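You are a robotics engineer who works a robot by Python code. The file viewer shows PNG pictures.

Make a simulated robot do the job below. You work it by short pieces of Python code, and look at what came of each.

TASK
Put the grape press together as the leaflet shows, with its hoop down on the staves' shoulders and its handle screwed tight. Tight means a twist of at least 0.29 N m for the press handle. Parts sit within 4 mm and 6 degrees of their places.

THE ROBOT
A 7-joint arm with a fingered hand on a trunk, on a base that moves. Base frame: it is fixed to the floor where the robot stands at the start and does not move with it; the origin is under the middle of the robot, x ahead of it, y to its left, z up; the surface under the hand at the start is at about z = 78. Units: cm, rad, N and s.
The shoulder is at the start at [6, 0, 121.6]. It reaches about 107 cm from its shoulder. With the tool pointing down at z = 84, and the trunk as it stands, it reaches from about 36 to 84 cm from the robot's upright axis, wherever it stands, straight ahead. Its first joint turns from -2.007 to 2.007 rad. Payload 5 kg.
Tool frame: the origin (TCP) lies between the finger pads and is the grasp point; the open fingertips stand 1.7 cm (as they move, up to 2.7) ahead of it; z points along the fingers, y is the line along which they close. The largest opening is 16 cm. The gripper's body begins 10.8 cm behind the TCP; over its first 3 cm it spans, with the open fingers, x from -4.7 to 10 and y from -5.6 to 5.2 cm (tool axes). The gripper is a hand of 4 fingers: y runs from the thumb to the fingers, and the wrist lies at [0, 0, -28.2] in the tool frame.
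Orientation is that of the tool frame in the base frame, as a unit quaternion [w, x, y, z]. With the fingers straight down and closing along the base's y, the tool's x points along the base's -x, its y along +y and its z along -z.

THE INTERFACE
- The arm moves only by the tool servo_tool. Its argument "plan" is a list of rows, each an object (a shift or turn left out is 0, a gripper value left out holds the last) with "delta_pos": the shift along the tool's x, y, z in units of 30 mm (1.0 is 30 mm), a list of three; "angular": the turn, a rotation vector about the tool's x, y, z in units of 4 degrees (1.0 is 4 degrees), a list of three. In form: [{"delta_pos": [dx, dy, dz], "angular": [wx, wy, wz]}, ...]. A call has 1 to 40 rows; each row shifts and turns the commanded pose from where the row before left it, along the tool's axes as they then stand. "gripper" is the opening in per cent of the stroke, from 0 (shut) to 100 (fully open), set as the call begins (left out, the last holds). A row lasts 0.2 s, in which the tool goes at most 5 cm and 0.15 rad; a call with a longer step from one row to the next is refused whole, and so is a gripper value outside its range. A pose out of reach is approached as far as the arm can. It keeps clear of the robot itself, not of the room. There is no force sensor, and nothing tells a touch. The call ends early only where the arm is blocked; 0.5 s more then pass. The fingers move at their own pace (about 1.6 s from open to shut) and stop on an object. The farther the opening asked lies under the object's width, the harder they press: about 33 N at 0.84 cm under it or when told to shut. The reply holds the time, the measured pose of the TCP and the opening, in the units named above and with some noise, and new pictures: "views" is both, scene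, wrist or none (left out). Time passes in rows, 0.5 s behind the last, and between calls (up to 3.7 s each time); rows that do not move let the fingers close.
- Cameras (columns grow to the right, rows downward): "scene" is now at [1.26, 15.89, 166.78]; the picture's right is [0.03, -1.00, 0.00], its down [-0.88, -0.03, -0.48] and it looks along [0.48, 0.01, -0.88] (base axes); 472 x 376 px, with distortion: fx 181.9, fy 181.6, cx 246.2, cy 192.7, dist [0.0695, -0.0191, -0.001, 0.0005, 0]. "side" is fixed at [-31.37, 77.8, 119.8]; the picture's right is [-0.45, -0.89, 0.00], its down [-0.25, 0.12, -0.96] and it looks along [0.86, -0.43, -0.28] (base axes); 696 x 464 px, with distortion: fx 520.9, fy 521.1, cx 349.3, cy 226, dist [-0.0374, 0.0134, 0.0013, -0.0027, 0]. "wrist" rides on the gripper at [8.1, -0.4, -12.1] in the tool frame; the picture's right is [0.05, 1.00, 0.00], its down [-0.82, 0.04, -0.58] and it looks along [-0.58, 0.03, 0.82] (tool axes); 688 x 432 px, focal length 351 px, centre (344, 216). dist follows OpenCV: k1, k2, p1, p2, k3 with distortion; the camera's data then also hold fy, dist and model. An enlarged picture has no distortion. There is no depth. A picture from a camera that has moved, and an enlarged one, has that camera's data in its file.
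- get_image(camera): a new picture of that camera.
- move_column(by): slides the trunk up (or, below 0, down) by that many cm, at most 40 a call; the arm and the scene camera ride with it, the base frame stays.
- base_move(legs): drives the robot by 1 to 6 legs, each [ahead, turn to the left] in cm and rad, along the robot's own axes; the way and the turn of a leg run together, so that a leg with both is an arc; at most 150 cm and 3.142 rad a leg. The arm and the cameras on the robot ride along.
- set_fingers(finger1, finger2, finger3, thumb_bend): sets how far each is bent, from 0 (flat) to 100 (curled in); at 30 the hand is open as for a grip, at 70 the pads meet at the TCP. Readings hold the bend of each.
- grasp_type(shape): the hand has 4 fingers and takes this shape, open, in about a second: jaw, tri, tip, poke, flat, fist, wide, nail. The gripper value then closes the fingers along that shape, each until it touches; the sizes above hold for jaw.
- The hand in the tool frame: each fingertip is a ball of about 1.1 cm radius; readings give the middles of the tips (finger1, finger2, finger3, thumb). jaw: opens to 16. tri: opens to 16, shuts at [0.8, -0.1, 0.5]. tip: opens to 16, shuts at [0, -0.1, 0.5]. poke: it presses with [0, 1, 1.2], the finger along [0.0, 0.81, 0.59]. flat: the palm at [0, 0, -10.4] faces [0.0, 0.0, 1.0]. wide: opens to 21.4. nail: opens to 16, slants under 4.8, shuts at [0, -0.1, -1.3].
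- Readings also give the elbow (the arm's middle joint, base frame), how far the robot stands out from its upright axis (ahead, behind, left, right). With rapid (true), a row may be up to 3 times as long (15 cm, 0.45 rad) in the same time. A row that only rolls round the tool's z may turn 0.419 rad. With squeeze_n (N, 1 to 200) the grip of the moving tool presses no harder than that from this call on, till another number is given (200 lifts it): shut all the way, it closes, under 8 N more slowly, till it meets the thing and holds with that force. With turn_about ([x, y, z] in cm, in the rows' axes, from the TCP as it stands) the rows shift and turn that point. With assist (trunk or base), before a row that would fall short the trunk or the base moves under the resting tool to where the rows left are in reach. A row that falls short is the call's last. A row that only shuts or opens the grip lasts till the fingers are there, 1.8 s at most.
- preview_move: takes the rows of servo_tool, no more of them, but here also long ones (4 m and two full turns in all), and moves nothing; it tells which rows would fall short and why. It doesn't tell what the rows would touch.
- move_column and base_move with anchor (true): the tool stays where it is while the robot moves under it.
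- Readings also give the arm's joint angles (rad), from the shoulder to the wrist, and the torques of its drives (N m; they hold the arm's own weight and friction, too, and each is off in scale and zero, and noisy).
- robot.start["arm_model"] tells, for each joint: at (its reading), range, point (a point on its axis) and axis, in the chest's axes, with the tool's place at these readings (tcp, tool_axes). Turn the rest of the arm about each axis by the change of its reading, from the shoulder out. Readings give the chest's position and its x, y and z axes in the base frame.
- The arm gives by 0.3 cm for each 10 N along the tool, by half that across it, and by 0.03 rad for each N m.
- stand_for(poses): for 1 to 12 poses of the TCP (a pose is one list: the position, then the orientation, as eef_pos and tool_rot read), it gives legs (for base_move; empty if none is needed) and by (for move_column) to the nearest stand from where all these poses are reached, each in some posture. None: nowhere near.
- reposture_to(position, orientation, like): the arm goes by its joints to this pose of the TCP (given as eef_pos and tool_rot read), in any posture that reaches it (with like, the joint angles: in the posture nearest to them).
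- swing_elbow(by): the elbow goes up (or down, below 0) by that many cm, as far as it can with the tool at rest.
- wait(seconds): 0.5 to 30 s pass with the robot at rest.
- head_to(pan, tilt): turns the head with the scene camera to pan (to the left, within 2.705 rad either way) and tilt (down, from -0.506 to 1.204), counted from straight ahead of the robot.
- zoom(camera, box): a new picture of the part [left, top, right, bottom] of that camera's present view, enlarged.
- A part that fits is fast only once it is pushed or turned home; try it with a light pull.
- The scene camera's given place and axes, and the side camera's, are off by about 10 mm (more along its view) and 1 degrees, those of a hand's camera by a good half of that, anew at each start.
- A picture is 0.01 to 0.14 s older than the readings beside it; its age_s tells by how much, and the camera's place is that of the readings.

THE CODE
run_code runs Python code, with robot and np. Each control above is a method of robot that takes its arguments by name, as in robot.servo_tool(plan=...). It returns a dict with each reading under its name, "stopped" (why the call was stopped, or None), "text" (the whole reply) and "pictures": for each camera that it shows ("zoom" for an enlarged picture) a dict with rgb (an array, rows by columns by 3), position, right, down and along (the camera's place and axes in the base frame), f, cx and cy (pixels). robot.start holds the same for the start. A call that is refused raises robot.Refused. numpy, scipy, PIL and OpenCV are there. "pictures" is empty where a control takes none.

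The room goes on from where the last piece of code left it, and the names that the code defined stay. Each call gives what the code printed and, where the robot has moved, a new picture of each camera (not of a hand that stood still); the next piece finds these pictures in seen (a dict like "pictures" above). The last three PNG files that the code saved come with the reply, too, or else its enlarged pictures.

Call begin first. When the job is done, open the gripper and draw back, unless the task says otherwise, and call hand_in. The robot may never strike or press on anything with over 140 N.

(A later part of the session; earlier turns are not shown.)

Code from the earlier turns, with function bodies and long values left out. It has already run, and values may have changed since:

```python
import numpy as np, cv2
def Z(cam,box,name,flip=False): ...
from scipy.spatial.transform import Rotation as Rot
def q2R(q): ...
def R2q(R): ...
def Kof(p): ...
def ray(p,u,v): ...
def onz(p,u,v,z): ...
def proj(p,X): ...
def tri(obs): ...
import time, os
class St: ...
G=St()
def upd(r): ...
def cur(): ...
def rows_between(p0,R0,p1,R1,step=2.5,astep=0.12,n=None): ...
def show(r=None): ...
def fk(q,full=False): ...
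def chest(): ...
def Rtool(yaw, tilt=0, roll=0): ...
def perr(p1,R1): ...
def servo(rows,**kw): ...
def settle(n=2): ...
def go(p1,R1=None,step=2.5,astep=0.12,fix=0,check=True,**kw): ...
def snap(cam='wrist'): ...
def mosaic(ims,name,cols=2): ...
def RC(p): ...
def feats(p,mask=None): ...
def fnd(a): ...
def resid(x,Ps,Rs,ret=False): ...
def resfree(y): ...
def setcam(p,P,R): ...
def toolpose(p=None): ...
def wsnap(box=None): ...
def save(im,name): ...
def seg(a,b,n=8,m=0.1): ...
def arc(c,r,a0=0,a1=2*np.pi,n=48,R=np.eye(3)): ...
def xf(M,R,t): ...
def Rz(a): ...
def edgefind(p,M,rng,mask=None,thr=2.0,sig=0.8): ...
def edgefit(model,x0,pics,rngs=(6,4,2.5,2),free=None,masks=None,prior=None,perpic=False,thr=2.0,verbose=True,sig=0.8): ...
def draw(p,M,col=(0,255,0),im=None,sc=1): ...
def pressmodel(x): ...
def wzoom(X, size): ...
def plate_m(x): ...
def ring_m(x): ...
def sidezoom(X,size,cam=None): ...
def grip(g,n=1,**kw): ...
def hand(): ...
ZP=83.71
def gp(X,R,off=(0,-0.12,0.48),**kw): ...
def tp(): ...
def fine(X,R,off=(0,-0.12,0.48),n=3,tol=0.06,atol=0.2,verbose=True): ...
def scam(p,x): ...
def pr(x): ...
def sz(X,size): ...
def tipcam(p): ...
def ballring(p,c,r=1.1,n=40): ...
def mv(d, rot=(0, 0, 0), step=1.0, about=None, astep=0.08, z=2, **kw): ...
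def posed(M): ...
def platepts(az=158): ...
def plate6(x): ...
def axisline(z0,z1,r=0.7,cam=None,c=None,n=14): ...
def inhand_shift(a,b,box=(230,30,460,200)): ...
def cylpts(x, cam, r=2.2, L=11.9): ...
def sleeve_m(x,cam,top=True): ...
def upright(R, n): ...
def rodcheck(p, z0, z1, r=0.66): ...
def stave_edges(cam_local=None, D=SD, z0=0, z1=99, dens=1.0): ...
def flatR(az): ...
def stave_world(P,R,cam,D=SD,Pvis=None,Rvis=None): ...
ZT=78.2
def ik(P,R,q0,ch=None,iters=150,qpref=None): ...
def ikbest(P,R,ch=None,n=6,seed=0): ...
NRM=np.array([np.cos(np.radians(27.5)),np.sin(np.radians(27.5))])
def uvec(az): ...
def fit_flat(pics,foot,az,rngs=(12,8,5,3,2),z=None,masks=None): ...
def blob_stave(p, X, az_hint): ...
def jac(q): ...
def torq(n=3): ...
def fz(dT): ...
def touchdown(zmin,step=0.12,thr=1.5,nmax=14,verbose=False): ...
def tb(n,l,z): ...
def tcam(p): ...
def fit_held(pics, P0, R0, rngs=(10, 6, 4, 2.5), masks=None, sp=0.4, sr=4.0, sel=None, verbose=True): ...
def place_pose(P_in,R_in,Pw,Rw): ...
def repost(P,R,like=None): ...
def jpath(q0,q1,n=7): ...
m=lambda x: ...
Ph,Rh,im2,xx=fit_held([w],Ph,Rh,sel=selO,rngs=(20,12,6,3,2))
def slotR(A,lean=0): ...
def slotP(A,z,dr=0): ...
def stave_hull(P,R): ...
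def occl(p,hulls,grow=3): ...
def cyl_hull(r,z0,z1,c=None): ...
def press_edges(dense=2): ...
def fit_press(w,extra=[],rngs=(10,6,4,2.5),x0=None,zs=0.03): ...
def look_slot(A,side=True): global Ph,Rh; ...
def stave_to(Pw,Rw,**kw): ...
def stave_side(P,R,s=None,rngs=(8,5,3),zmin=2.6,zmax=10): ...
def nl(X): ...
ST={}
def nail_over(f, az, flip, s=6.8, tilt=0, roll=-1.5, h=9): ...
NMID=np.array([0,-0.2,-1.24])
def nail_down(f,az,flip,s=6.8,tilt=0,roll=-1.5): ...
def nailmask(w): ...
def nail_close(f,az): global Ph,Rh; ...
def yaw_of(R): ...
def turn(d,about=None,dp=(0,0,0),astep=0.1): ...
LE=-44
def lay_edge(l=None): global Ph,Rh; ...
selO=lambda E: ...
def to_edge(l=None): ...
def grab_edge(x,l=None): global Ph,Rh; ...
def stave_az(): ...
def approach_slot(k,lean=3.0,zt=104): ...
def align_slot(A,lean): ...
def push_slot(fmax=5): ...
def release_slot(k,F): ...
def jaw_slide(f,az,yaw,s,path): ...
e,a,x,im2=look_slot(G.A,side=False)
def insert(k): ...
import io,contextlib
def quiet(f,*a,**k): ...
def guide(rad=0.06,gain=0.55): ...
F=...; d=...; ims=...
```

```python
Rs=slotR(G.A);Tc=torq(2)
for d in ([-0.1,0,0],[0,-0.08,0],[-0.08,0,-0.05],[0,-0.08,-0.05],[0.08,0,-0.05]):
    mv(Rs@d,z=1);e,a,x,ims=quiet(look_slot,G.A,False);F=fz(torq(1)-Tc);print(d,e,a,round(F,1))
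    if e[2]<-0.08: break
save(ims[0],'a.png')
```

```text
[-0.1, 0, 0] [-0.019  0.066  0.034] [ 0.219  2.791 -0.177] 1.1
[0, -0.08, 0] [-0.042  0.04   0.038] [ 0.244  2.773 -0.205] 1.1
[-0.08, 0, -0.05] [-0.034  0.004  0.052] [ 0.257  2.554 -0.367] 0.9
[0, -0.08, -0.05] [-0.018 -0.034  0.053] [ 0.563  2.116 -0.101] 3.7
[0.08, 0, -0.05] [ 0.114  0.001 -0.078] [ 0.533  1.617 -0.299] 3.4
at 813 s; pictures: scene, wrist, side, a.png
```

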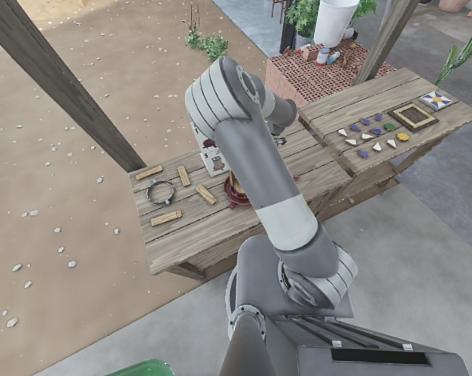

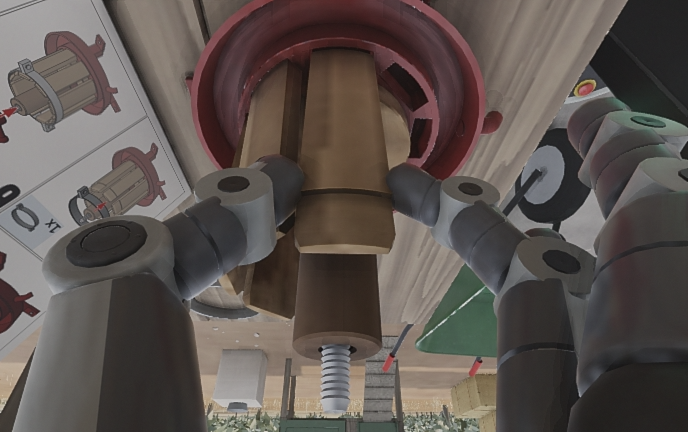

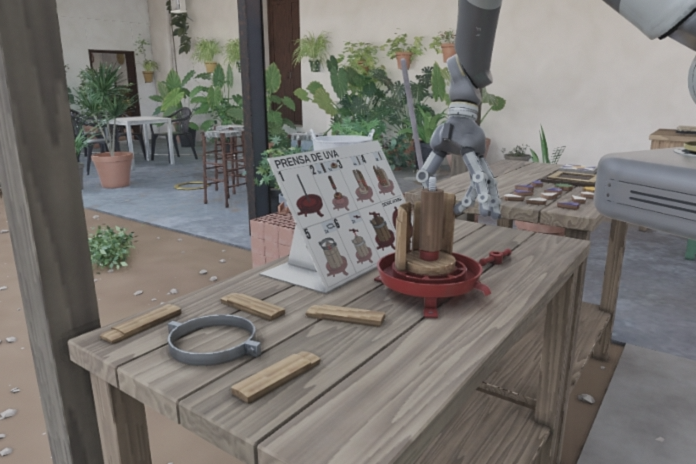

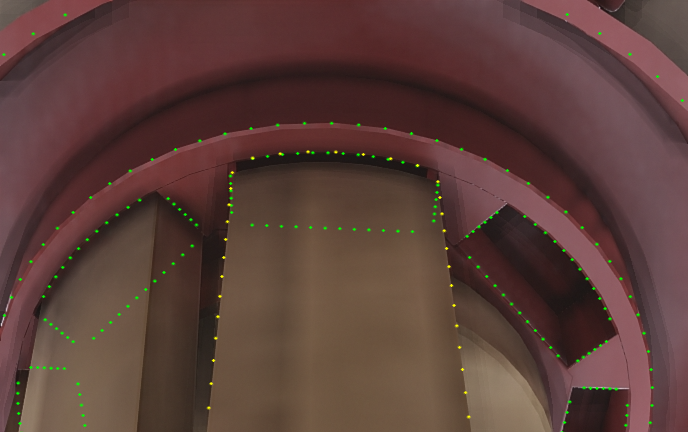

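```python
def gap_now():
    w=wsnap([285,10,405,85]);return w['rgb']
mv(Rs@[0.1,0.1,0.75]);e,a,x,ims=quiet(look_slot,G.A,False);print(e,a)
w=wsnap([170,0,520,250]);Ph,Rh,_,xx=fit_held([w],Ph,Rh,sel=selO,rngs=(10,6,4,2.5));e,a,x,ims=quiet(look_slot,G.A,False);print(e,a,xx)
P,R=tp();mv(Rs@[0.05-e[0],-0.02-e[1],0.2],rot=Rs@(np.array([0,3,0])-a),about=P+R@Ph)
mv([0,0,-0.3]);e,a,x,ims=quiet(look_slot,G.A,False);print(e,a);T0=torq(3)
mv(Rs@[(0.05-e[0])*0.6,(-0.02-e[1])*0.6,0.3-e[2]]);e,a,x,ims=quiet(look_slot,G.A,False);print(e,a,fz(torq(1)-T0));G.x=x
def circle(r,dz,n=8):
    P,R=cur();pts=[np.zeros(3)]+[Rs@[r*np.cos(t),r*np.sin(t),dz*(i+1)/(n+1)] for i,t in enumerate(np.linspace(0,2*np.pi,n+1))]+[np.array([0,0,dz])]
    rows=[{'delta_pos':[float(v) for v in R.T@(b-a_)/3]} for a_,b in zip(pts[:-1],pts[1:])];servo(rows+[{'delta_pos':[0,0,0]}])
for i in range(6):
    circle(0.13,-0.13);F=fz(torq(1)-T0);P,R=tp();d=(P+R@Ph)[2]-ZP-G.x[2];print(round(d,2),round(F,1))
    if F>4 or d<-0.25: break
mosaic([ims[0],gap_now()],'a.png')
```

```text
[ 0.05  -0.107  0.416] [-0.057  2.63  -0.1  ]
fit n 55 of 50 med 0.21 inl 0.95
[ 0.053 -0.107  0.422] [-0.07   2.658 -0.183] [ 0.007 -0.004 -0.014 -0.017 -0.036  0.083]
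[0.012 0.038 0.334] [0.081 3.042 0.355]
[0.003 0.045 0.337] [0.072 3.037 0.399] -0.030808200947075617
0.06 0.1
-0.03 -0.2
-0.17 0.3
-0.21 -0.3
-0.48 0.2
at 831 s; pictures: scene, wrist, side, a.png
```

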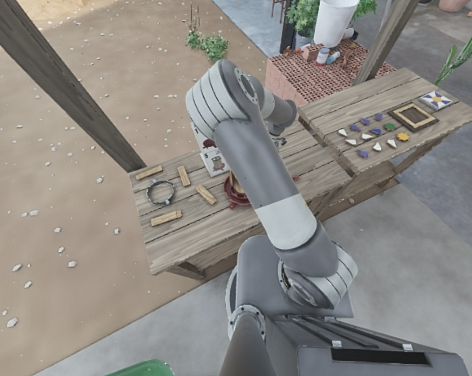

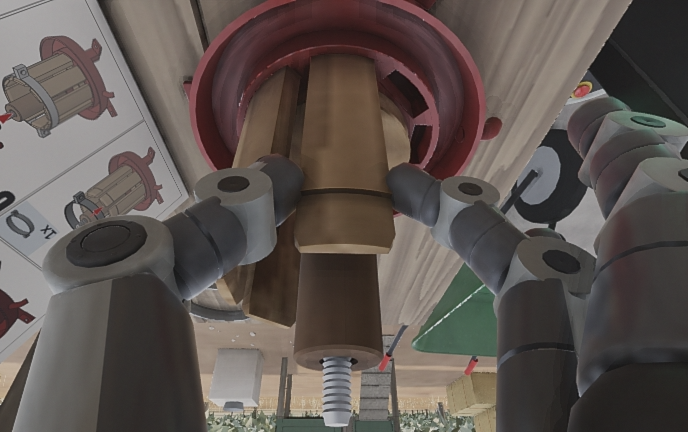

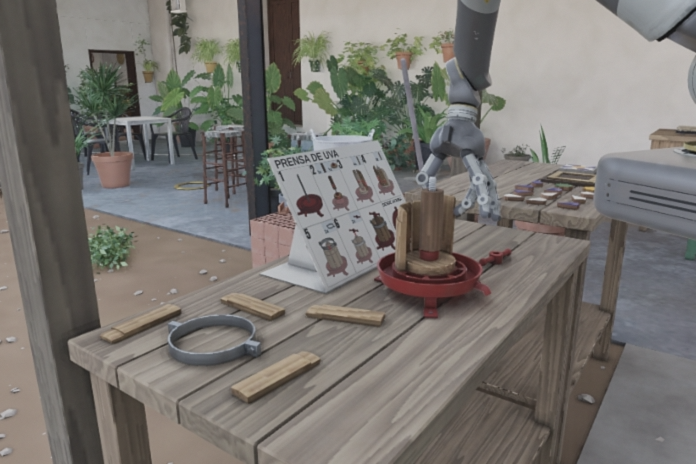

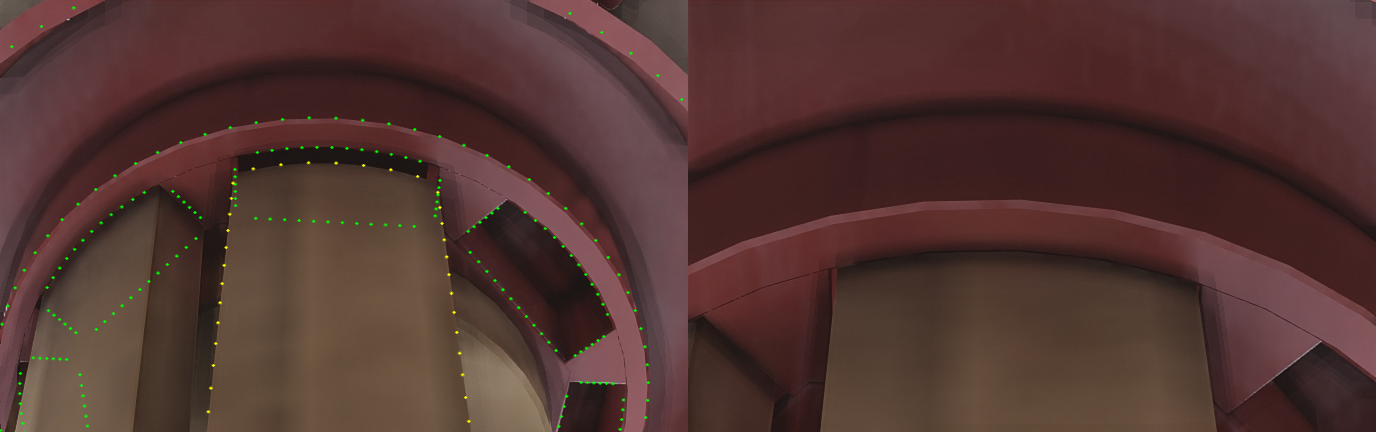

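```python
def bottom(T0):
    L=[]
    for i in range(14):
        mv([0,0,-0.25],z=1);F=fz(torq(1)-T0);P,R=tp();d=(P+R@Ph)[2]-ZP-G.x[2];L.append((round(float(d),2),round(F,1)))
        if F>6.5 or d<-2.3: break
    print(L);return d,F
def enter():
    global Rs
    Rs=slotR(G.A);e,a,x,ims=quiet(look_slot,G.A,False);G.x=x
    mv(Rs@[(0.04-e[0])*0.6,(-e[1])*0.6,min(-0.05,0.4-e[2])]);T0=torq(3);L=[]
    for i in range(9):
        circle(0.13,-0.14);F=fz(torq(1)-T0);P,R=tp();d=(P+R@Ph)[2]-ZP-G.x[2];L.append((round(float(d),2),round(F,1)))
        if F>4.5 or d<-0.35: break
    print(L)
    if d>-0.3: save(gap_now(),'a.png');raise RuntimeError('did not enter')
    return bottom(T0)
d,F=bottom(T0)
if d<-1.55: ims=release_slot(6,F);mosaic(ims,'a.png')
```

```text
[(-0.52, -0.6), (-0.81, -0.6), (-1.13, -0.9), (-1.39, -0.8), (-1.66, -0.7), (-1.8, 3.4), (-1.82, 7.3)]
tip w 4.27 bend [9.0, 60.0, 11.0, 59.0] [[3.0, 11.57, -0.67], [-0.04, 3.13, 0.63], [-3.04, 11.53, -0.63], [-0.04, -3.41, 0.46]]
at 842 s; pictures: scene, wrist, side, a.png
```

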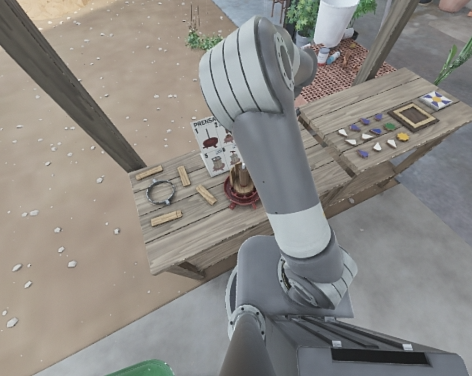

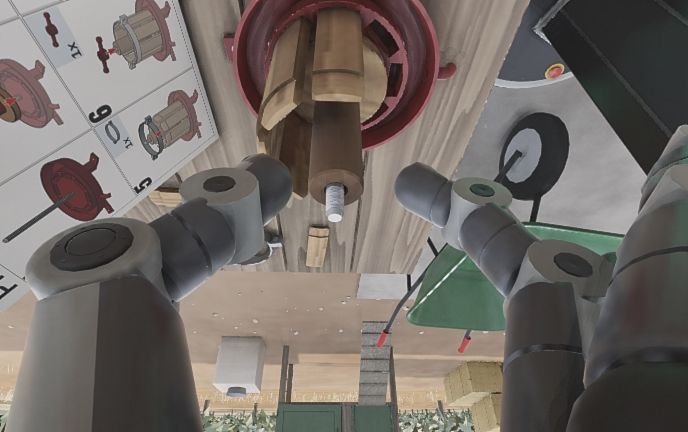

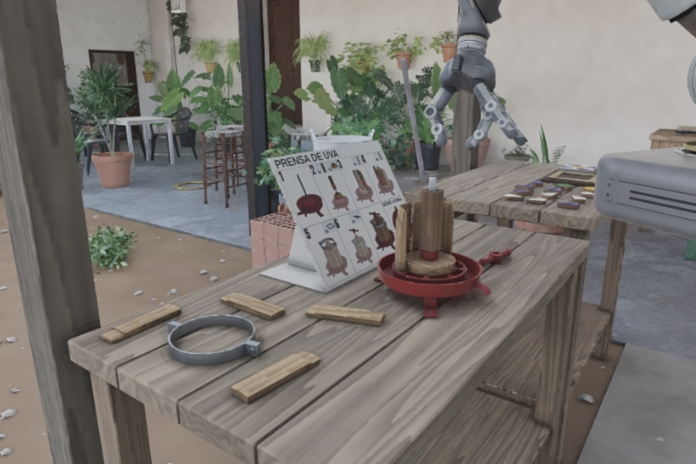

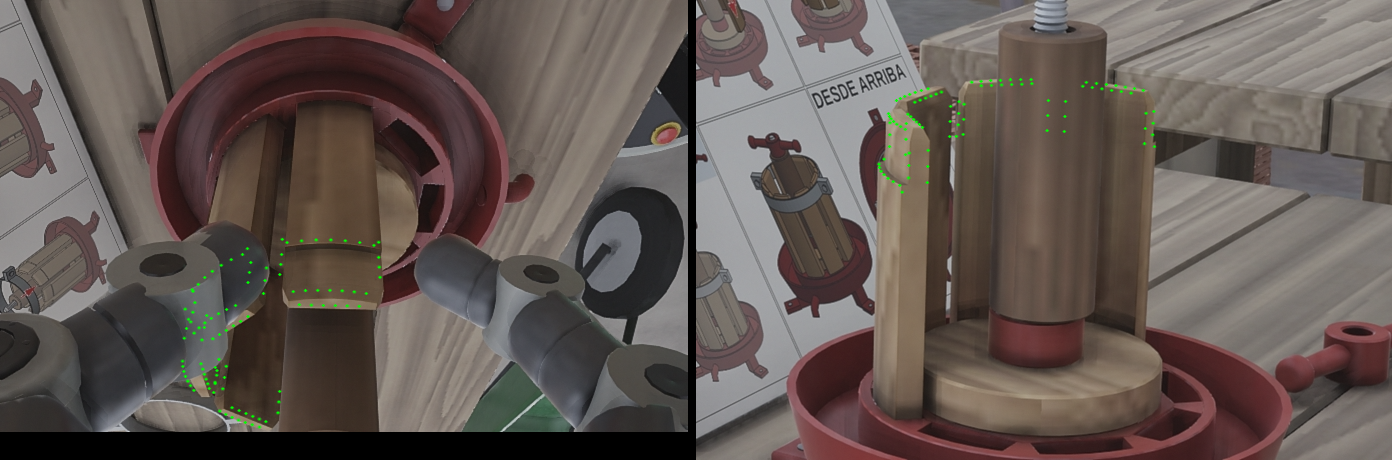

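```python
go([45,30,115],cur()[1]);upd(robot.grasp_type(shape='nail'));grip(29)
turn(200);go([40,45,106],Rtool(30,5));settle();show();L1=wsnap()
go([44,50,104],Rtool(45,-5));settle();L2=wsnap()
go([36,54,100],Rtool(100,15));settle();L3=wsnap();show()
for nm,X,az in [('s4',[33.3,56.5,79],-67),('s3',[46.9,38.7,79],46),('s2',[58.5,52.5,79],26.7),('s1',[60.3,71.8,79],119)]:
    ST[nm]=(np.array([X[0],X[1],ZT])-uvec(az)*6.9,az)
ims=[]
for p in (L1,L2,L3):
    im=None
    for nm in('s1','s2','s3','s4'): im=draw(p,stave_world(ST[nm][0],flatR(ST[nm][1]),p)[::2],im=im)
    ims.append(im)
mosaic(ims,'a.png')
```

```text
{'t': 859.6, 'eef_pos': [40.02, 44.92, 106.01], 'tool_rot': [-0.041, -0.258, 0.965, -0.013], 'width': 4.78, 'joint angles': [-0.906, 0.55, 0.002, 1.607, -0.312, 1.25, -1.55], 'stopped': None}
{'t': 864.3, 'eef_pos': [36.21, 53.87, 99.89], 'tool_rot': [0.084, 0.761, -0.636, 0.098], 'width': 4.78, 'joint angles': [-1.031, 0.86, 0.161, 1.258, -0.714, 1.499, -2.487], 'stopped': None}
at 864 s; pictures: scene, wrist, side, a.png
```

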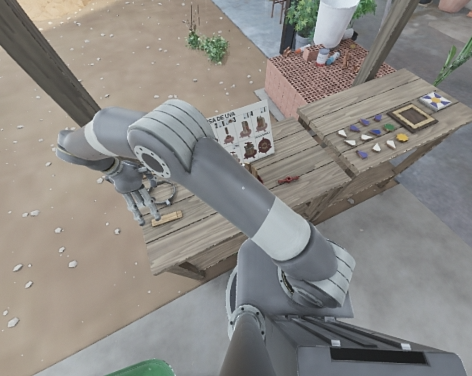

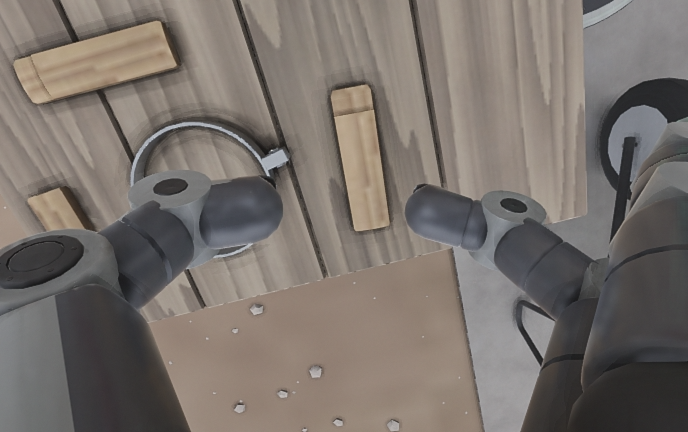

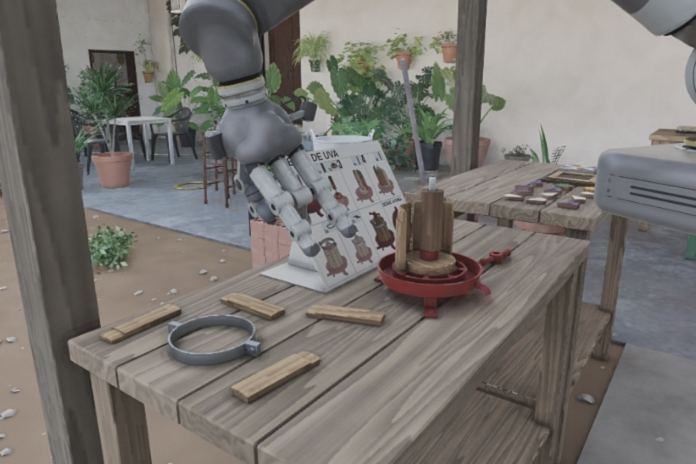

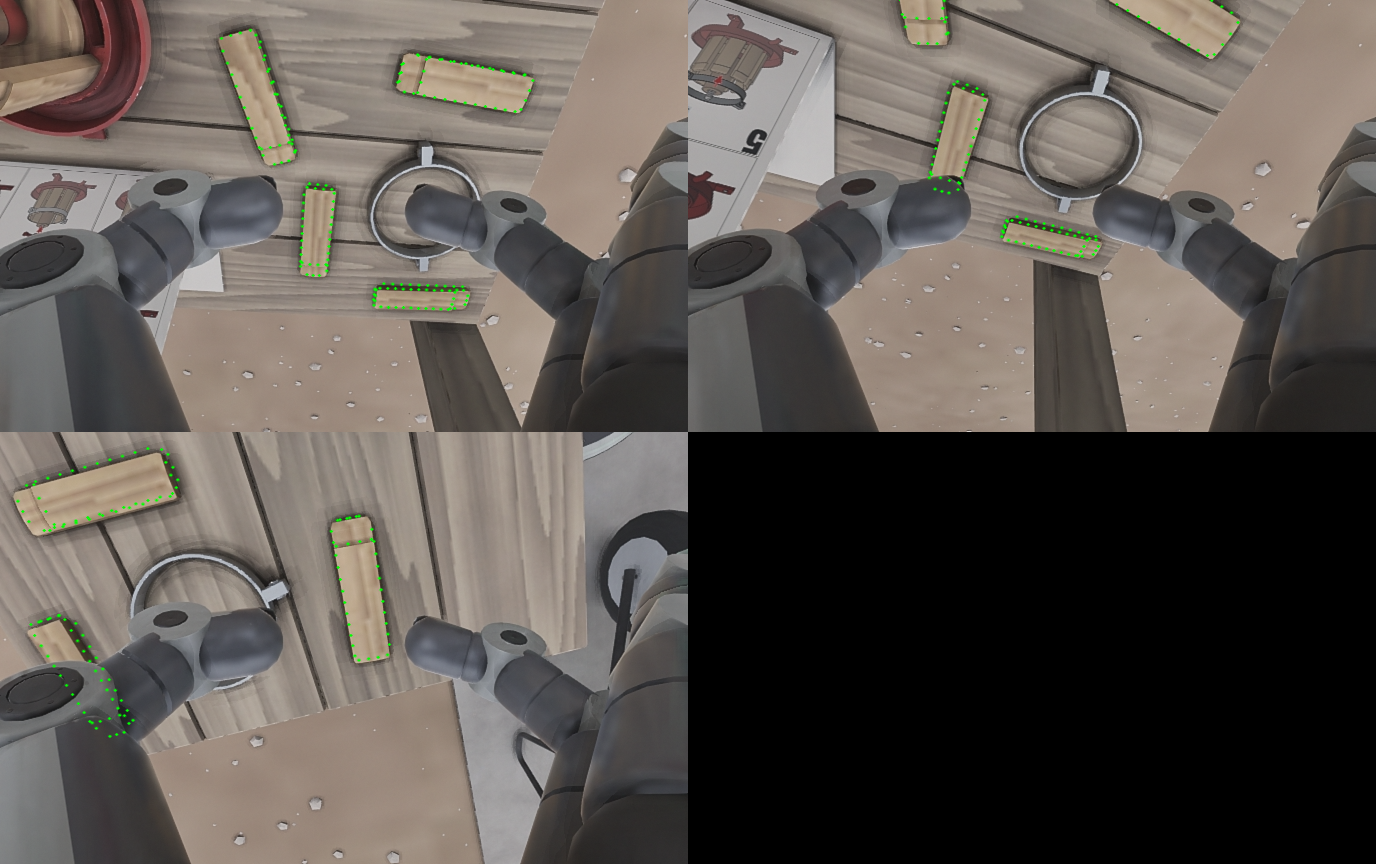

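```python
for nm,p in (('s4',L3),('s3',L1),('s2',L1),('s1',L1)):
    f,az=ST[nm];f,az=blob_stave(p,f+uvec(az)*7+[0,0,1],az);f,az,_=fit_flat([p],f,az,rngs=(4,3,2));ST[nm]=(f,az);print(nm,f,round(az,1),nl(f),nl(f+uvec(az)*14.08))
print('lug tips',nl(onz(L3,286,155,80.2)),nl(onz(L2,413,70,80.2)),nl(onz(L2,375,212,80.2)),'back edge',nl(onz(L1,180,307,ZT)),nl(onz(L1,478,324,ZT)),'left end',nl(onz(L1,600,10,ZT)))
print('post',tri([(L2,346,262),(L1,411,322)]))
f,az=ST['s4'];kw=dict(flip=False,s=6.3,tilt=0,roll=-1.8)
f,az,ims=nail_over(f,az,**kw);show();f,az,T0=nail_down(f,az,**kw);mosaic([sz(f+uvec(az)*6+[0,0,2],14)['rgb']],'a.png',1)
```

```text
blob 32.86 56.17 14.24 3.72 -60.6
fit n 62 of 73 med 0.63 inl 0.63
s4 [29.143 62.31  78.2  ] -59.6 [54.62 41.81 78.2 ] [55.33 27.75 78.2 ]
blob 46.82 38.54 13.69 4.04 45.6
fit n 87 of 87 med 0.2 inl 0.91
s3 [42.167 33.677 78.2  ] 45.8 [52.95 10.4  78.2 ] [66.32 14.83 78.2 ]
blob 58.31 52.7 13.31 3.56 27.1
fit n 70 of 73 med 0.24 inl 1.0
s2 [52.451 49.699 78.2  ] 25.8 [69.47 19.86 78.2 ] [83.55 19.45 78.2 ]
blob 60.31 72.03 13.61 3.69 121.9
fit n 93 of 93 med 0.27 inl 1.0
s1 [63.875 66.184 78.2  ] 120.1 [87.22 29.21 78.2 ] [86.57 43.28 78.2 ]
lug tips [62.49 32.03 80.2 ] [62.6  31.53 80.2 ] [80.52 35.16 80.2 ] back edge [92.2  -1.02 78.2 ] [92.39 46.93 78.2 ] left end [47.71 46.72 78.2 ]
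post (array([74.046, 83.535, 67.27 ]), [0.008962100137741477, 0.008962100137739534])
fit n 36 of 67 med 0.47 inl 0.67
stave [29.072 62.357 78.2  ] -59.59748068886961 change [-0.07   0.046  0.   ] 0.021920180334312533
{'t': 866.8, 'eef_pos': [32.1, 56.82, 85.86], 'tool_rot': [0.013, 0.867, -0.498, -0.009], 'width': 4.78, 'joint angles': [-0.922, 0.988, 0.316, 1.447, -0.588, 0.918, -2.557], 'stopped': None}
fit n 33 of 67 med 0.45 inl 0.73
touch: steps 10 F 2.4 tcp [32.219 56.782 77.947]
tip middle height 0.98 off centre [ 0.984 -0.073  0.113]
at 882 s; pictures: scene, wrist, side, a.png
```

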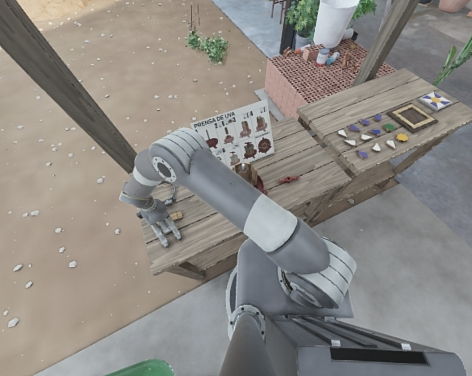

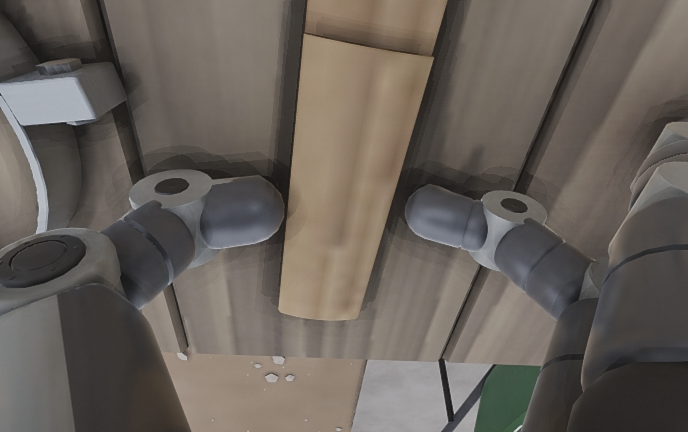

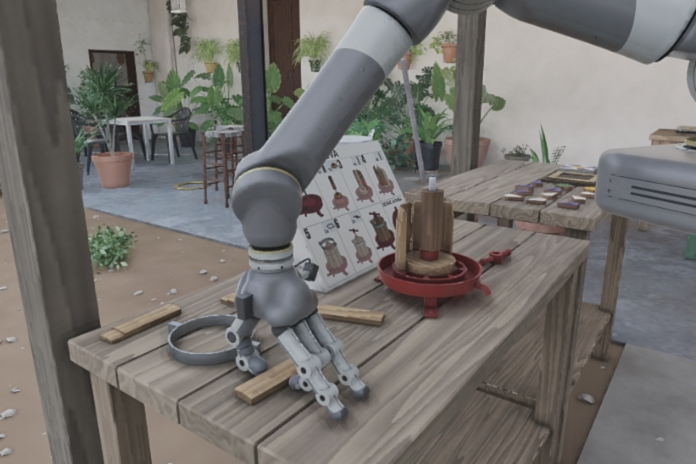

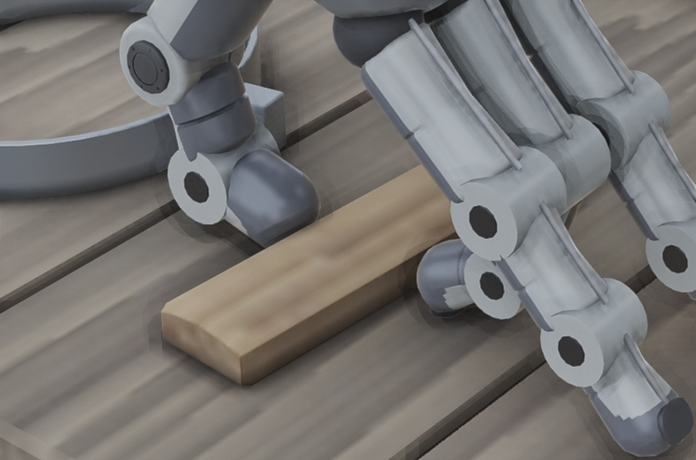

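```python
mv([0,0,7],step=1.2);w=wsnap([200,0,500,330]);save(w,'b.png')
Xc=f+uvec(az)*6.3;best=None
def flat_score(w,f,az):
    M=stave_world(f,flatR(az),w);e=edgefind(w,M,2.0,nailmask(w) if G.last['shape']=='nail' else None,thr=4);u=proj(w,M[:,:3]);ok=e[2]&(np.abs(((u-e[0])*e[1]).sum(1))<1)
    vis=(u[:,0]>3)&(u[:,0]<684)&(u[:,1]>3)&(u[:,1]<428);return ok.sum()/max(1,vis.sum())
for a0 in (-70,-66,-62):
    f2,az2,ims=fit_flat([w],Xc-uvec(a0)*6.3,a0,rngs=(20,14,8,4,2));sc=flat_score(w,f2,az2);print(f2,az2,sc)
    if best is None or sc>best[0]: best=(sc,f2,az2,ims)
sc,f,az,ims=best;save(ims[0],'a.png');os.remove('b.png')
```

```text
fit n 56 of 67 med 0.25 inl 1.0
[29.95  62.634 78.2  ] -66.71321127840584 1.0
fit n 56 of 67 med 0.24 inl 1.0
[29.951 62.634 78.2  ] -66.71731247253476 1.0
fit n 56 of 67 med 0.25 inl 1.0
[29.95  62.635 78.2  ] -66.71500821722331 1.0
at 883 s; pictures: scene, wrist, side, a.png
```

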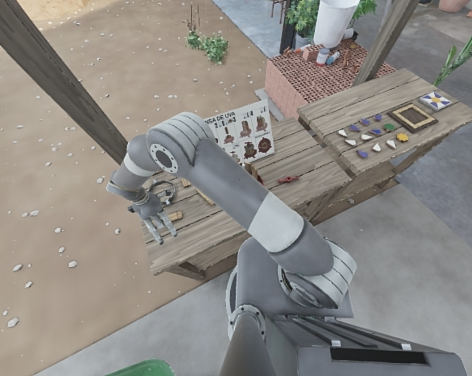

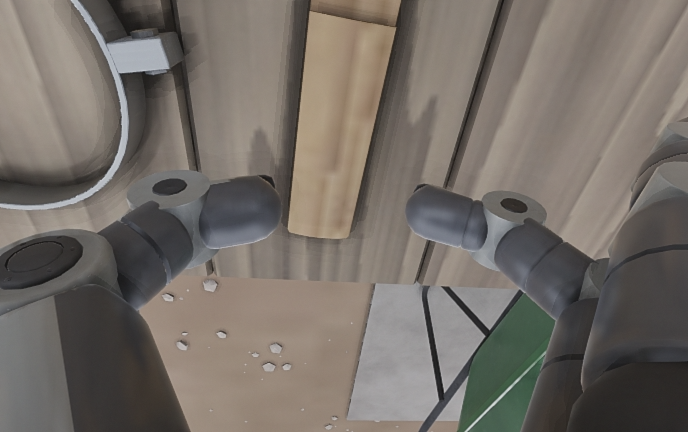

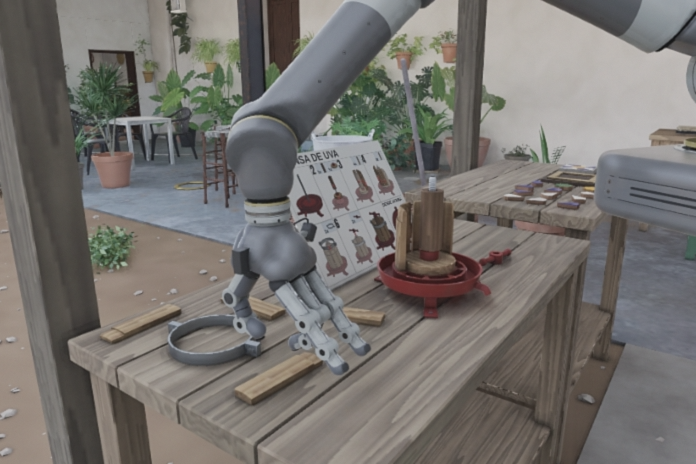

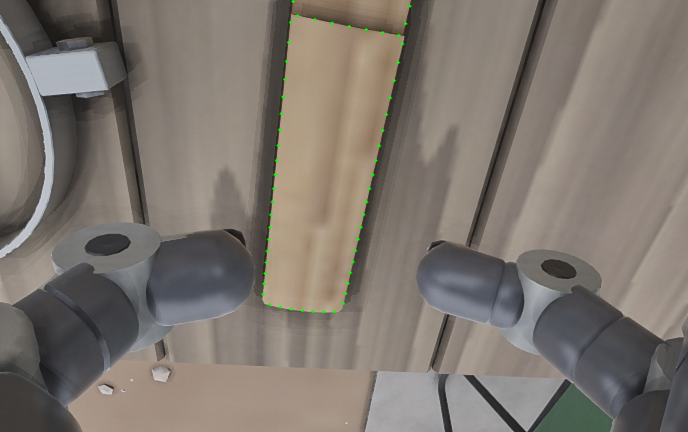

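```python
def nail_over(f,az,flip,s=6.8,tilt=0,roll=-1.5,h=9):
    yaw=az if flip else az+180
    R=Rtool(yaw,tilt,roll);Xc=f+uvec(az)*s
    if G.last['shape']!='nail': upd(robot.grasp_type(shape='nail'))
    if abs(G.last['width']-4.7)>0.2: grip(29,squeeze_n=200)
    gp(np.r_[Xc[:2],ZT+h],R,off=NMID,step=2.5);settle()
    w=wsnap([200,0,500,330]);f2,az2,ims=fit_flat([w],f,az,rngs=(20,14,8,4,2));sc=flat_score(w,f2,az2);print('stave',f2,az2,'change',f2-f,az2-az,'score',sc)
    if sc<0.75: save(ims[0],'a.png');raise RuntimeError('poor fit')
    return f2,az2,ims
def lay_edge(l=None):
    global Ph,Rh
    l=LE if l is None else l
    Rw=flatR(207.5);Pw=tb(42.35,l,ZT)
    stave_to(Pw+[0,0,4],Rw,step=2)
    for i in range(3):
        if max(G.last['bend'][0],G.last['bend'][2])>12: upd(robot.set_fingers(finger1=0,finger3=0))
    w=wsnap([200,0,500,350]);Ph,Rh,ims,x=fit_held([w],Ph,Rh,masks=[nailmask(w)],sr=1.0,rngs=(6,4,2.5));print('change',x,G.last['bend'])
    if np.linalg.norm(x[:3])>0.6 or np.linalg.norm(x[3:])>5: save(ims[0],'a.png');raise RuntimeError('moved in hand')
    tips=np.array([Rh.T@(np.array(G.last['fingertips'][k])-Ph) for k in(0,2)]);need=max(0,1.15-tips[:,0].min());sg=np.sign(tips[0,1]);ang=-sg*min(6,np.degrees(need/abs(tips[0,1])))
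    Rw=Rw@Rot.from_euler('z',ang,degrees=True).as_matrix();print('idle tips',tips[:,0],'extra roll',round(ang,1))
    stave_to(Pw+[0,0,1.3],Rw,step=1);fine(Pw+[0,0,1.1],Rw@Rh.T,off=Ph,n=1,verbose=False);mv([0,0,-0.3]);T0=torq(3)
    for i in range(12):
        mv([0,0,-0.15],z=1);F=fz(torq(1)-T0);P,R=tp();zb=(P+R@(Ph+Rh@[0,0,7]))[2]
        if F>1.5 or zb<ZT-0.1: break
    c=P+R@(Ph+Rh@[0,0,6.85]);print('down: F',round(F,1),'middle',nl(c))
    if zb>ZT+0.5 or c[:2]@NRM<34.8: raise RuntimeError('not down')
    mv([0,0,0.1]);servo([{'delta_pos':[0,0,0]}]*2+[{'delta_pos':[0,0,-0.1]}]*2,gripper=28);mv([0,0,8],step=1.5)
    return P+R@Ph
def carry_left_to_edge(yaw_end):
    P,R=cur();y0=(yaw_of(R)-yaw_end+180)%360-180+yaw_end;Q=Rz(-y0)@R
    mv([0,0,6],step=1.2,z=0);go([37,38,107],Rz(y0*0.7+yaw_end*0.3)@Q,step=2,astep=0.07);go([50,8,108],Rz(y0*0.3+yaw_end*0.7)@Q,step=2.5,astep=0.07)
    go(tb(46,-40,104),Rz(yaw_end)@Q,step=2.5,astep=0.07);go(tb(42,-44,90),step=2)
f,az,ims=nail_over(f,az,**kw);f,az,T0=nail_down(f,az,**kw);ims=nail_close(f,az)
carry_left_to_edge(27.5);Pf=lay_edge();print(nl(Pf))
x=to_edge();ims=grab_edge(x);save(ims[0],'a.png')
```

```text
fit n 56 of 67 med 0.22 inl 1.0
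stave [29.933 62.607 78.2  ] -66.729125903702 change [-0.017 -0.027  0.   ] -0.015914625296161944 score 1.0
fit n 57 of 67 med 0.24 inl 1.0
touch: steps 4 F 2.1 tcp [32.065 56.785 77.961]
tip middle height 1.0 off centre [ 0.996  0.077 -0.022]
widths 3.26 3.21 3.21
fingers w 12.92 bend [13.0, 68.0, 10.0, 51.0] [[3.04, 11.04, -0.3], [0.0, 2.53, -1.14], [-2.99, 11.61, -0.78], [0.02, -2.93, -1.4]]
fit n 57 of 67 med 0.21 inl 1.0
in hand [-6.255 -0.095 -0.284] [ 0.018  0.155  0.052 -0.44  -0.857 -0.3  ] [array([1.011, 2.655, 6.219]), array([ 1.17 , -2.808,  6.277])]
fit n 57 of 67 med 0.19 inl 0.93
change [-0.039 -0.004  0.046 -0.209 -0.577  0.004] [12.0, 68.0, 8.0, 51.0]
idle tips [0.468 0.867] extra roll -3.5
down: F 1.7 middle [ 35.33 -44.06  78.26]
[ 42.18 -44.08  78.27]
fit n 69 of 73 med 0.29 inl 0.99
at edge [ 42.05 -44.08  78.08] 207.40870863597266
pinch in stave frame [ 0.924 -0.174 10.989]
pinch in stave frame [ 0.816 -0.011 11.146]
fit n 54 of 50 med 0.17 inl 0.93
lifted [ 1.774 -0.236 11.425] [ 0.015  0.16  -0.084  1.115 -1.624 -0.363] 3.3
fit n 56 of 50 med 0.11 inl 1.0
upright [ 1.995 -0.291 11.361] [ 0.017 -0.006 -0.029  0.362  1.011  0.689] [array([ 0.715, -2.635, 11.005]), array([ 0.756,  2.811, 11.135])]
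{'t': 951.3, 'eef_pos': [59.41, -16.53, 102.75], 'tool_rot': [0.024, 0.966, 0.235, -0.102], 'width': 3.3, 'joint angles': [-0.22, 0.737, -0.653, 1.564, -0.077, 1.333, 0.239], 'stopped': None}
at 951 s; pictures: scene, wrist, side, a.png
```

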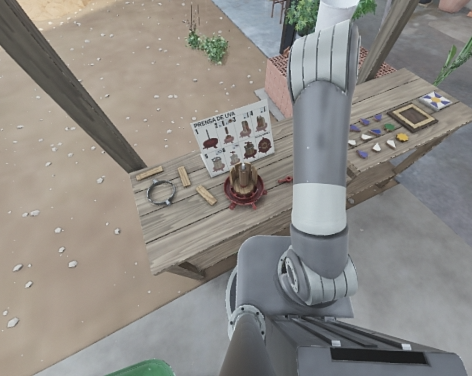

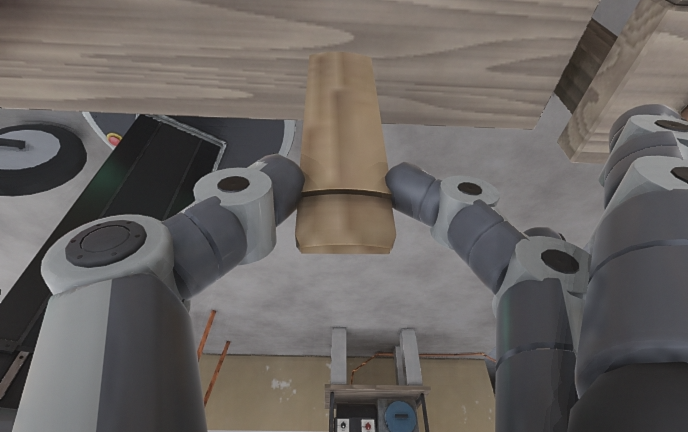

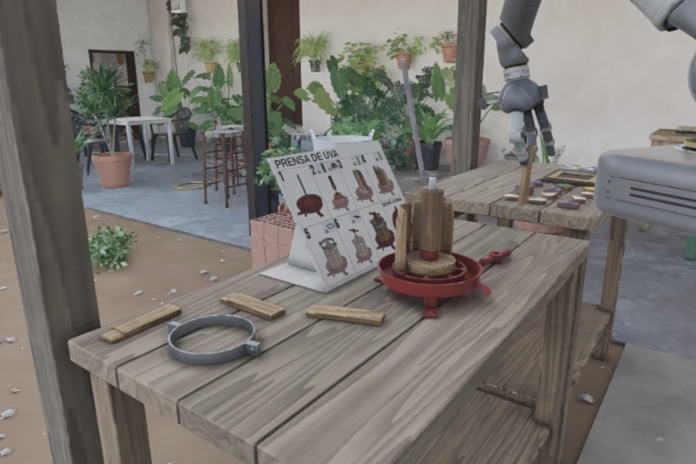

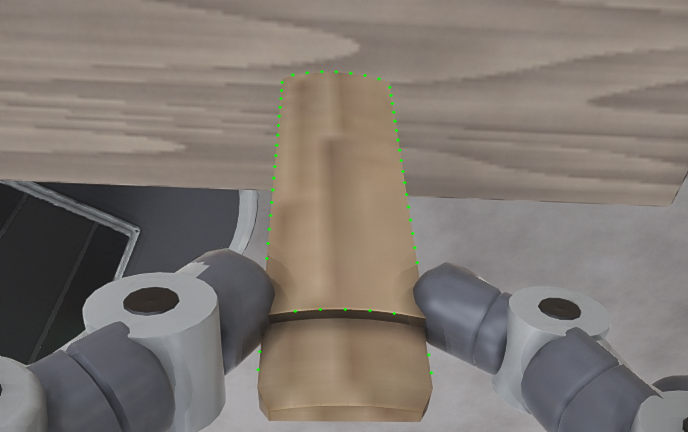

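```python
def preview_path(poses):
    p,R=cur();rows=[]
    for P1,R1 in poses: rows+=rows_between(p,R,np.array(P1),R1,step=6,astep=0.3);p,R=np.array(P1),R1
    return robot.preview_move(plan=rows)['text'].split('fingertips')[0]
def slot_path(A,lean=3,zt=101):
    P,R=cur();Pf=P+R@Ph;a0=stave_az();L=[]
    for t in (0.33,0.66,1): L.append(place_pose(Ph,Rh,np.r_[Pf[:2]*(1-t)+slotP(A,zt,4.0)[:2]*t,zt],slotR(a0+(A-a0)*t,lean)))
    return L+[place_pose(Ph,Rh,slotP(A,88,2.0),slotR(A,lean)),place_pose(Ph,Rh,slotP(A,81.7),slotR(A,lean))]
for A in (-107.6,252.4,-152.6,207.4): print(A,preview_path(slot_path(A)))
```

```text
-107.6 every row is in reach

252.4 every row is in reach

-152.6 every row is in reach

207.4 every row is in reach
at 951 s; pictures: scene, wrist, side
```

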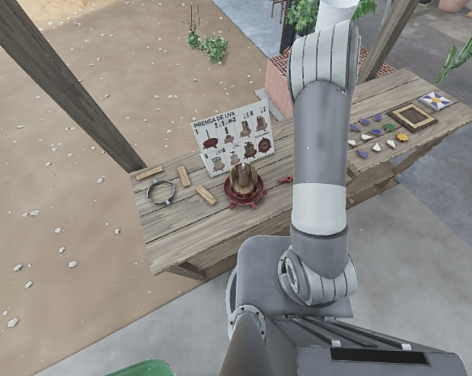

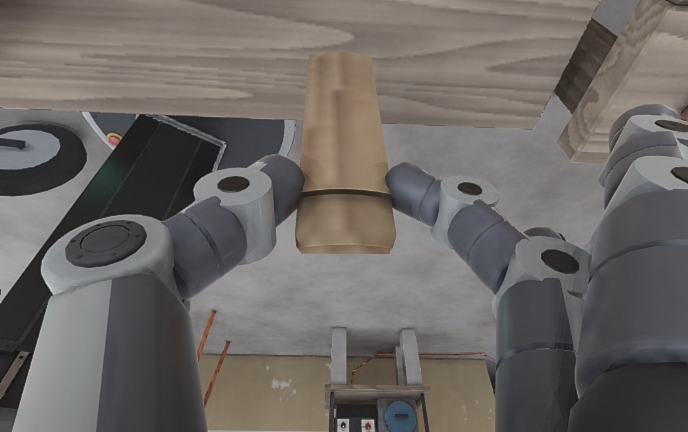

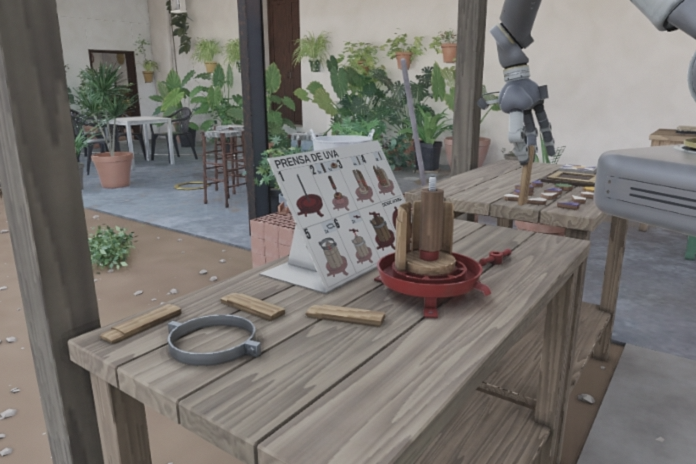

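```python
def approach2(A,lean=3.0,zt=101):
    P,R=cur();mv([0,0,zt-(P+R@Ph)[2]],step=2.5,z=1)
    for Pt_,Rt_ in slot_path(A,lean,zt)[:3]: go(Pt_,Rt_,step=2.5,astep=0.1)
    show()
    stave_to(slotP(A,88,2.0),slotR(A,lean),step=1.5);stave_to(slotP(A,86,0.2),slotR(A,lean),step=1);stave_to(slotP(A,84.9),slotR(A,lean),step=0.6);settle(1);show()
    return align_slot(A,lean)
ims=approach2(-107.6);save(ims[0],'a.png')
d,F=enter()
if d<-1.55: ims+=release_slot(5,F)
mosaic(ims,'a.png')
```

```text
{'t': 958.8, 'eef_pos': [46.42, 7.86, 112.45], 'tool_rot': [0.115, -0.587, 0.795, 0.103], 'width': 3.3, 'joint angles': [-1.36, 0.607, -1.67, 2.197, 0.529, 1.517, 2.22], 'stopped': None}
{'t': 963.2, 'eef_pos': [47.79, 11.51, 96.34], 'tool_rot': [0.115, -0.587, 0.795, 0.099], 'width': 3.3, 'joint angles': [-1.124, 0.862, -1.239, 2.269, 1.03, 1.321, 2.056], 'stopped': None}
fit n 56 of 50 med 0.05 inl 1.0
fit n 114 of 480 med 0.42 inl 0.82
press offset [-0.094 -0.028  0.033  0.022] | foot - slot (radial, across, up) [-0.092  0.172  1.196] angles [0.319 2.897 0.384] | change in hand [-0.005 -0.004 -0.001 -0.027  0.22  -0.428]
fit n 56 of 50 med 0.1 inl 0.96
fit n 98 of 480 med 0.28 inl 0.86
press offset [-0.111  0.058 -0.001 -0.354] | foot - slot (radial, across, up) [-0.012  0.037  0.807] angles [0.244 2.918 0.92 ] | change in hand [ 0.012 -0.006 -0.023 -0.081 -0.04  -0.118]
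[(0.11, -0.0), (0.17, 0.6), (-0.23, 0.7), (-0.23, 0.4), (-0.46, 0.4)]
[(-0.59, -0.3), (-0.87, -0.7), (-1.17, -1.0), (-1.37, -1.1), (-1.64, 0.8), (-1.78, 2.3), (-1.82, 8.7)]
tip w 4.1 bend [15.0, 60.0, 27.0, 60.0] [[2.98, 10.8, -0.09], [0.02, 3.11, 0.6], [-2.98, 9.44, 0.49], [-0.05, -3.31, 0.38]]
at 991 s; pictures: scene, wrist, side, a.png
```

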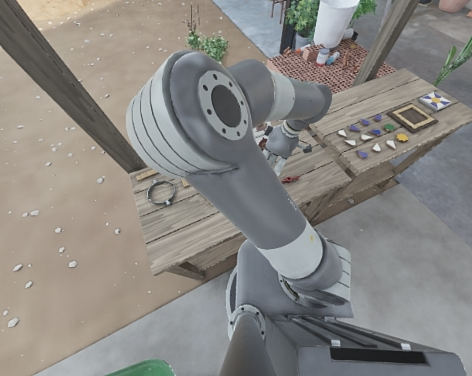

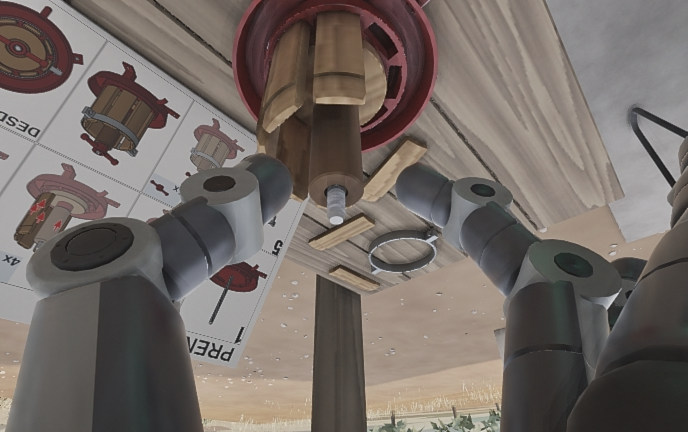

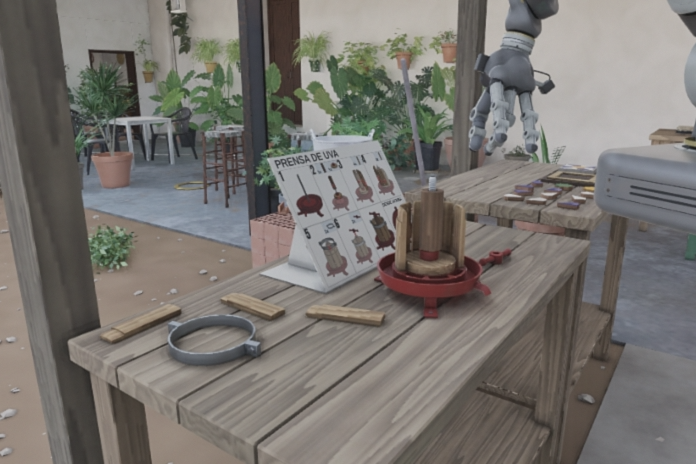

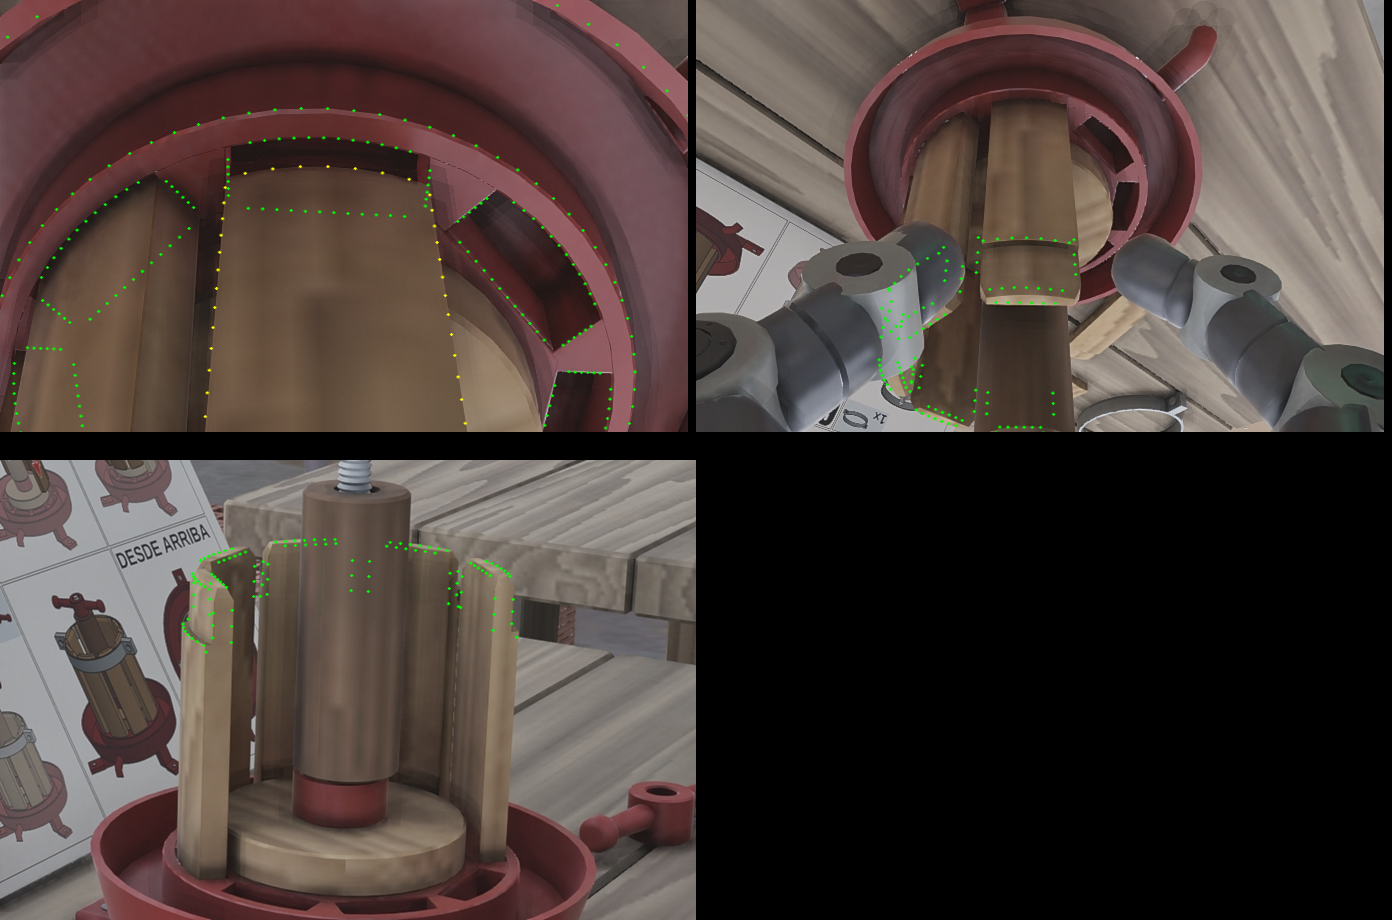

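```python
def carry_left_to_edge(y0,yaw_end):
    P,R=cur();Q=Rz(-y0)@R
    mv([0,0,6],step=1.2,z=0);P,R=cur();go([P[0]*0.6+38*0.4,P[1]*0.6+42*0.4,100],step=2)
    go([40,38,108],Rz(y0*0.7+yaw_end*0.3)@Q,step=2,astep=0.08);go([52,8,109],Rz(y0*0.3+yaw_end*0.7)@Q,step=2.5,astep=0.08)
    go(tb(48,-42,104),Rz(yaw_end)@Q,step=2.5,astep=0.08);go(tb(44,-45,90),step=2)
def home_left(yaw):
    P,R=cur();go([P[0],P[1],max(P[2],114)]);Pt_=np.array([44,32,116.]);Rt_=Rtool(yaw,0)
    q,e,mg=ik(Pt_,Rt_,np.r_[-0.6,0.35,0,1.7,-0.35,1.3,-1.79-np.radians(yaw-36)*0.9],chest()[0]);repost(Pt_,Rt_,q);show()
home_left(45.8)
f,az=ST['s3'];kw=dict(flip=True,s=6.8,tilt=0,roll=-1.8)
upd(robot.grasp_type(shape='nail'));grip(29,squeeze_n=200)
go([45,41,104],Rtool(45.8,0))
f,az,ims=nail_over(f,az,**kw);f,az,T0=nail_down(f,az,**kw);ims=nail_close(f,az);save(ims[0],'a.png')
```

```text
{'t': 999.7, 'eef_pos': [43.94, 32.1, 116.01], 'tool_rot': [0.0, -0.387, 0.922, 0.001], 'width': 4.3, 'joint angles': [-0.607, 0.232, 0.105, 1.805, -0.387, 1.3, -2.011], 'stopped': None}
fit n 58 of 73 med 0.24 inl 0.95
stave [42.059 33.618 78.2  ] 45.90461101492528 change [-0.109 -0.059  0.   ] 0.0573061786087905 score 0.9655172413793104
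fit n 55 of 73 med 0.22 inl 0.91
touch: steps 5 F 4.3 tcp [46.594 38.626 78.053]
tip middle height 1.09 off centre [ 1.088 -0.029 -0.137]
widths 3.2 3.16 3.14
fingers w 13.51 bend [9.0, 68.0, 13.0, 51.0] [[2.94, 11.68, -0.85], [-0.02, 2.53, -1.2], [-2.99, 11.26, -0.62], [-0.01, -3.11, -1.37]]
fit n 59 of 73 med 0.28 inl 0.88
in hand [ 6.652 -0.188 -0.38 ] [-0.033  0.145 -0.114 -0.524  1.114  0.083] [array([ 1.006, -2.705,  6.652]), array([1.078, 2.938, 6.642])]
at 1024 s; pictures: scene, wrist, side, a.png
```

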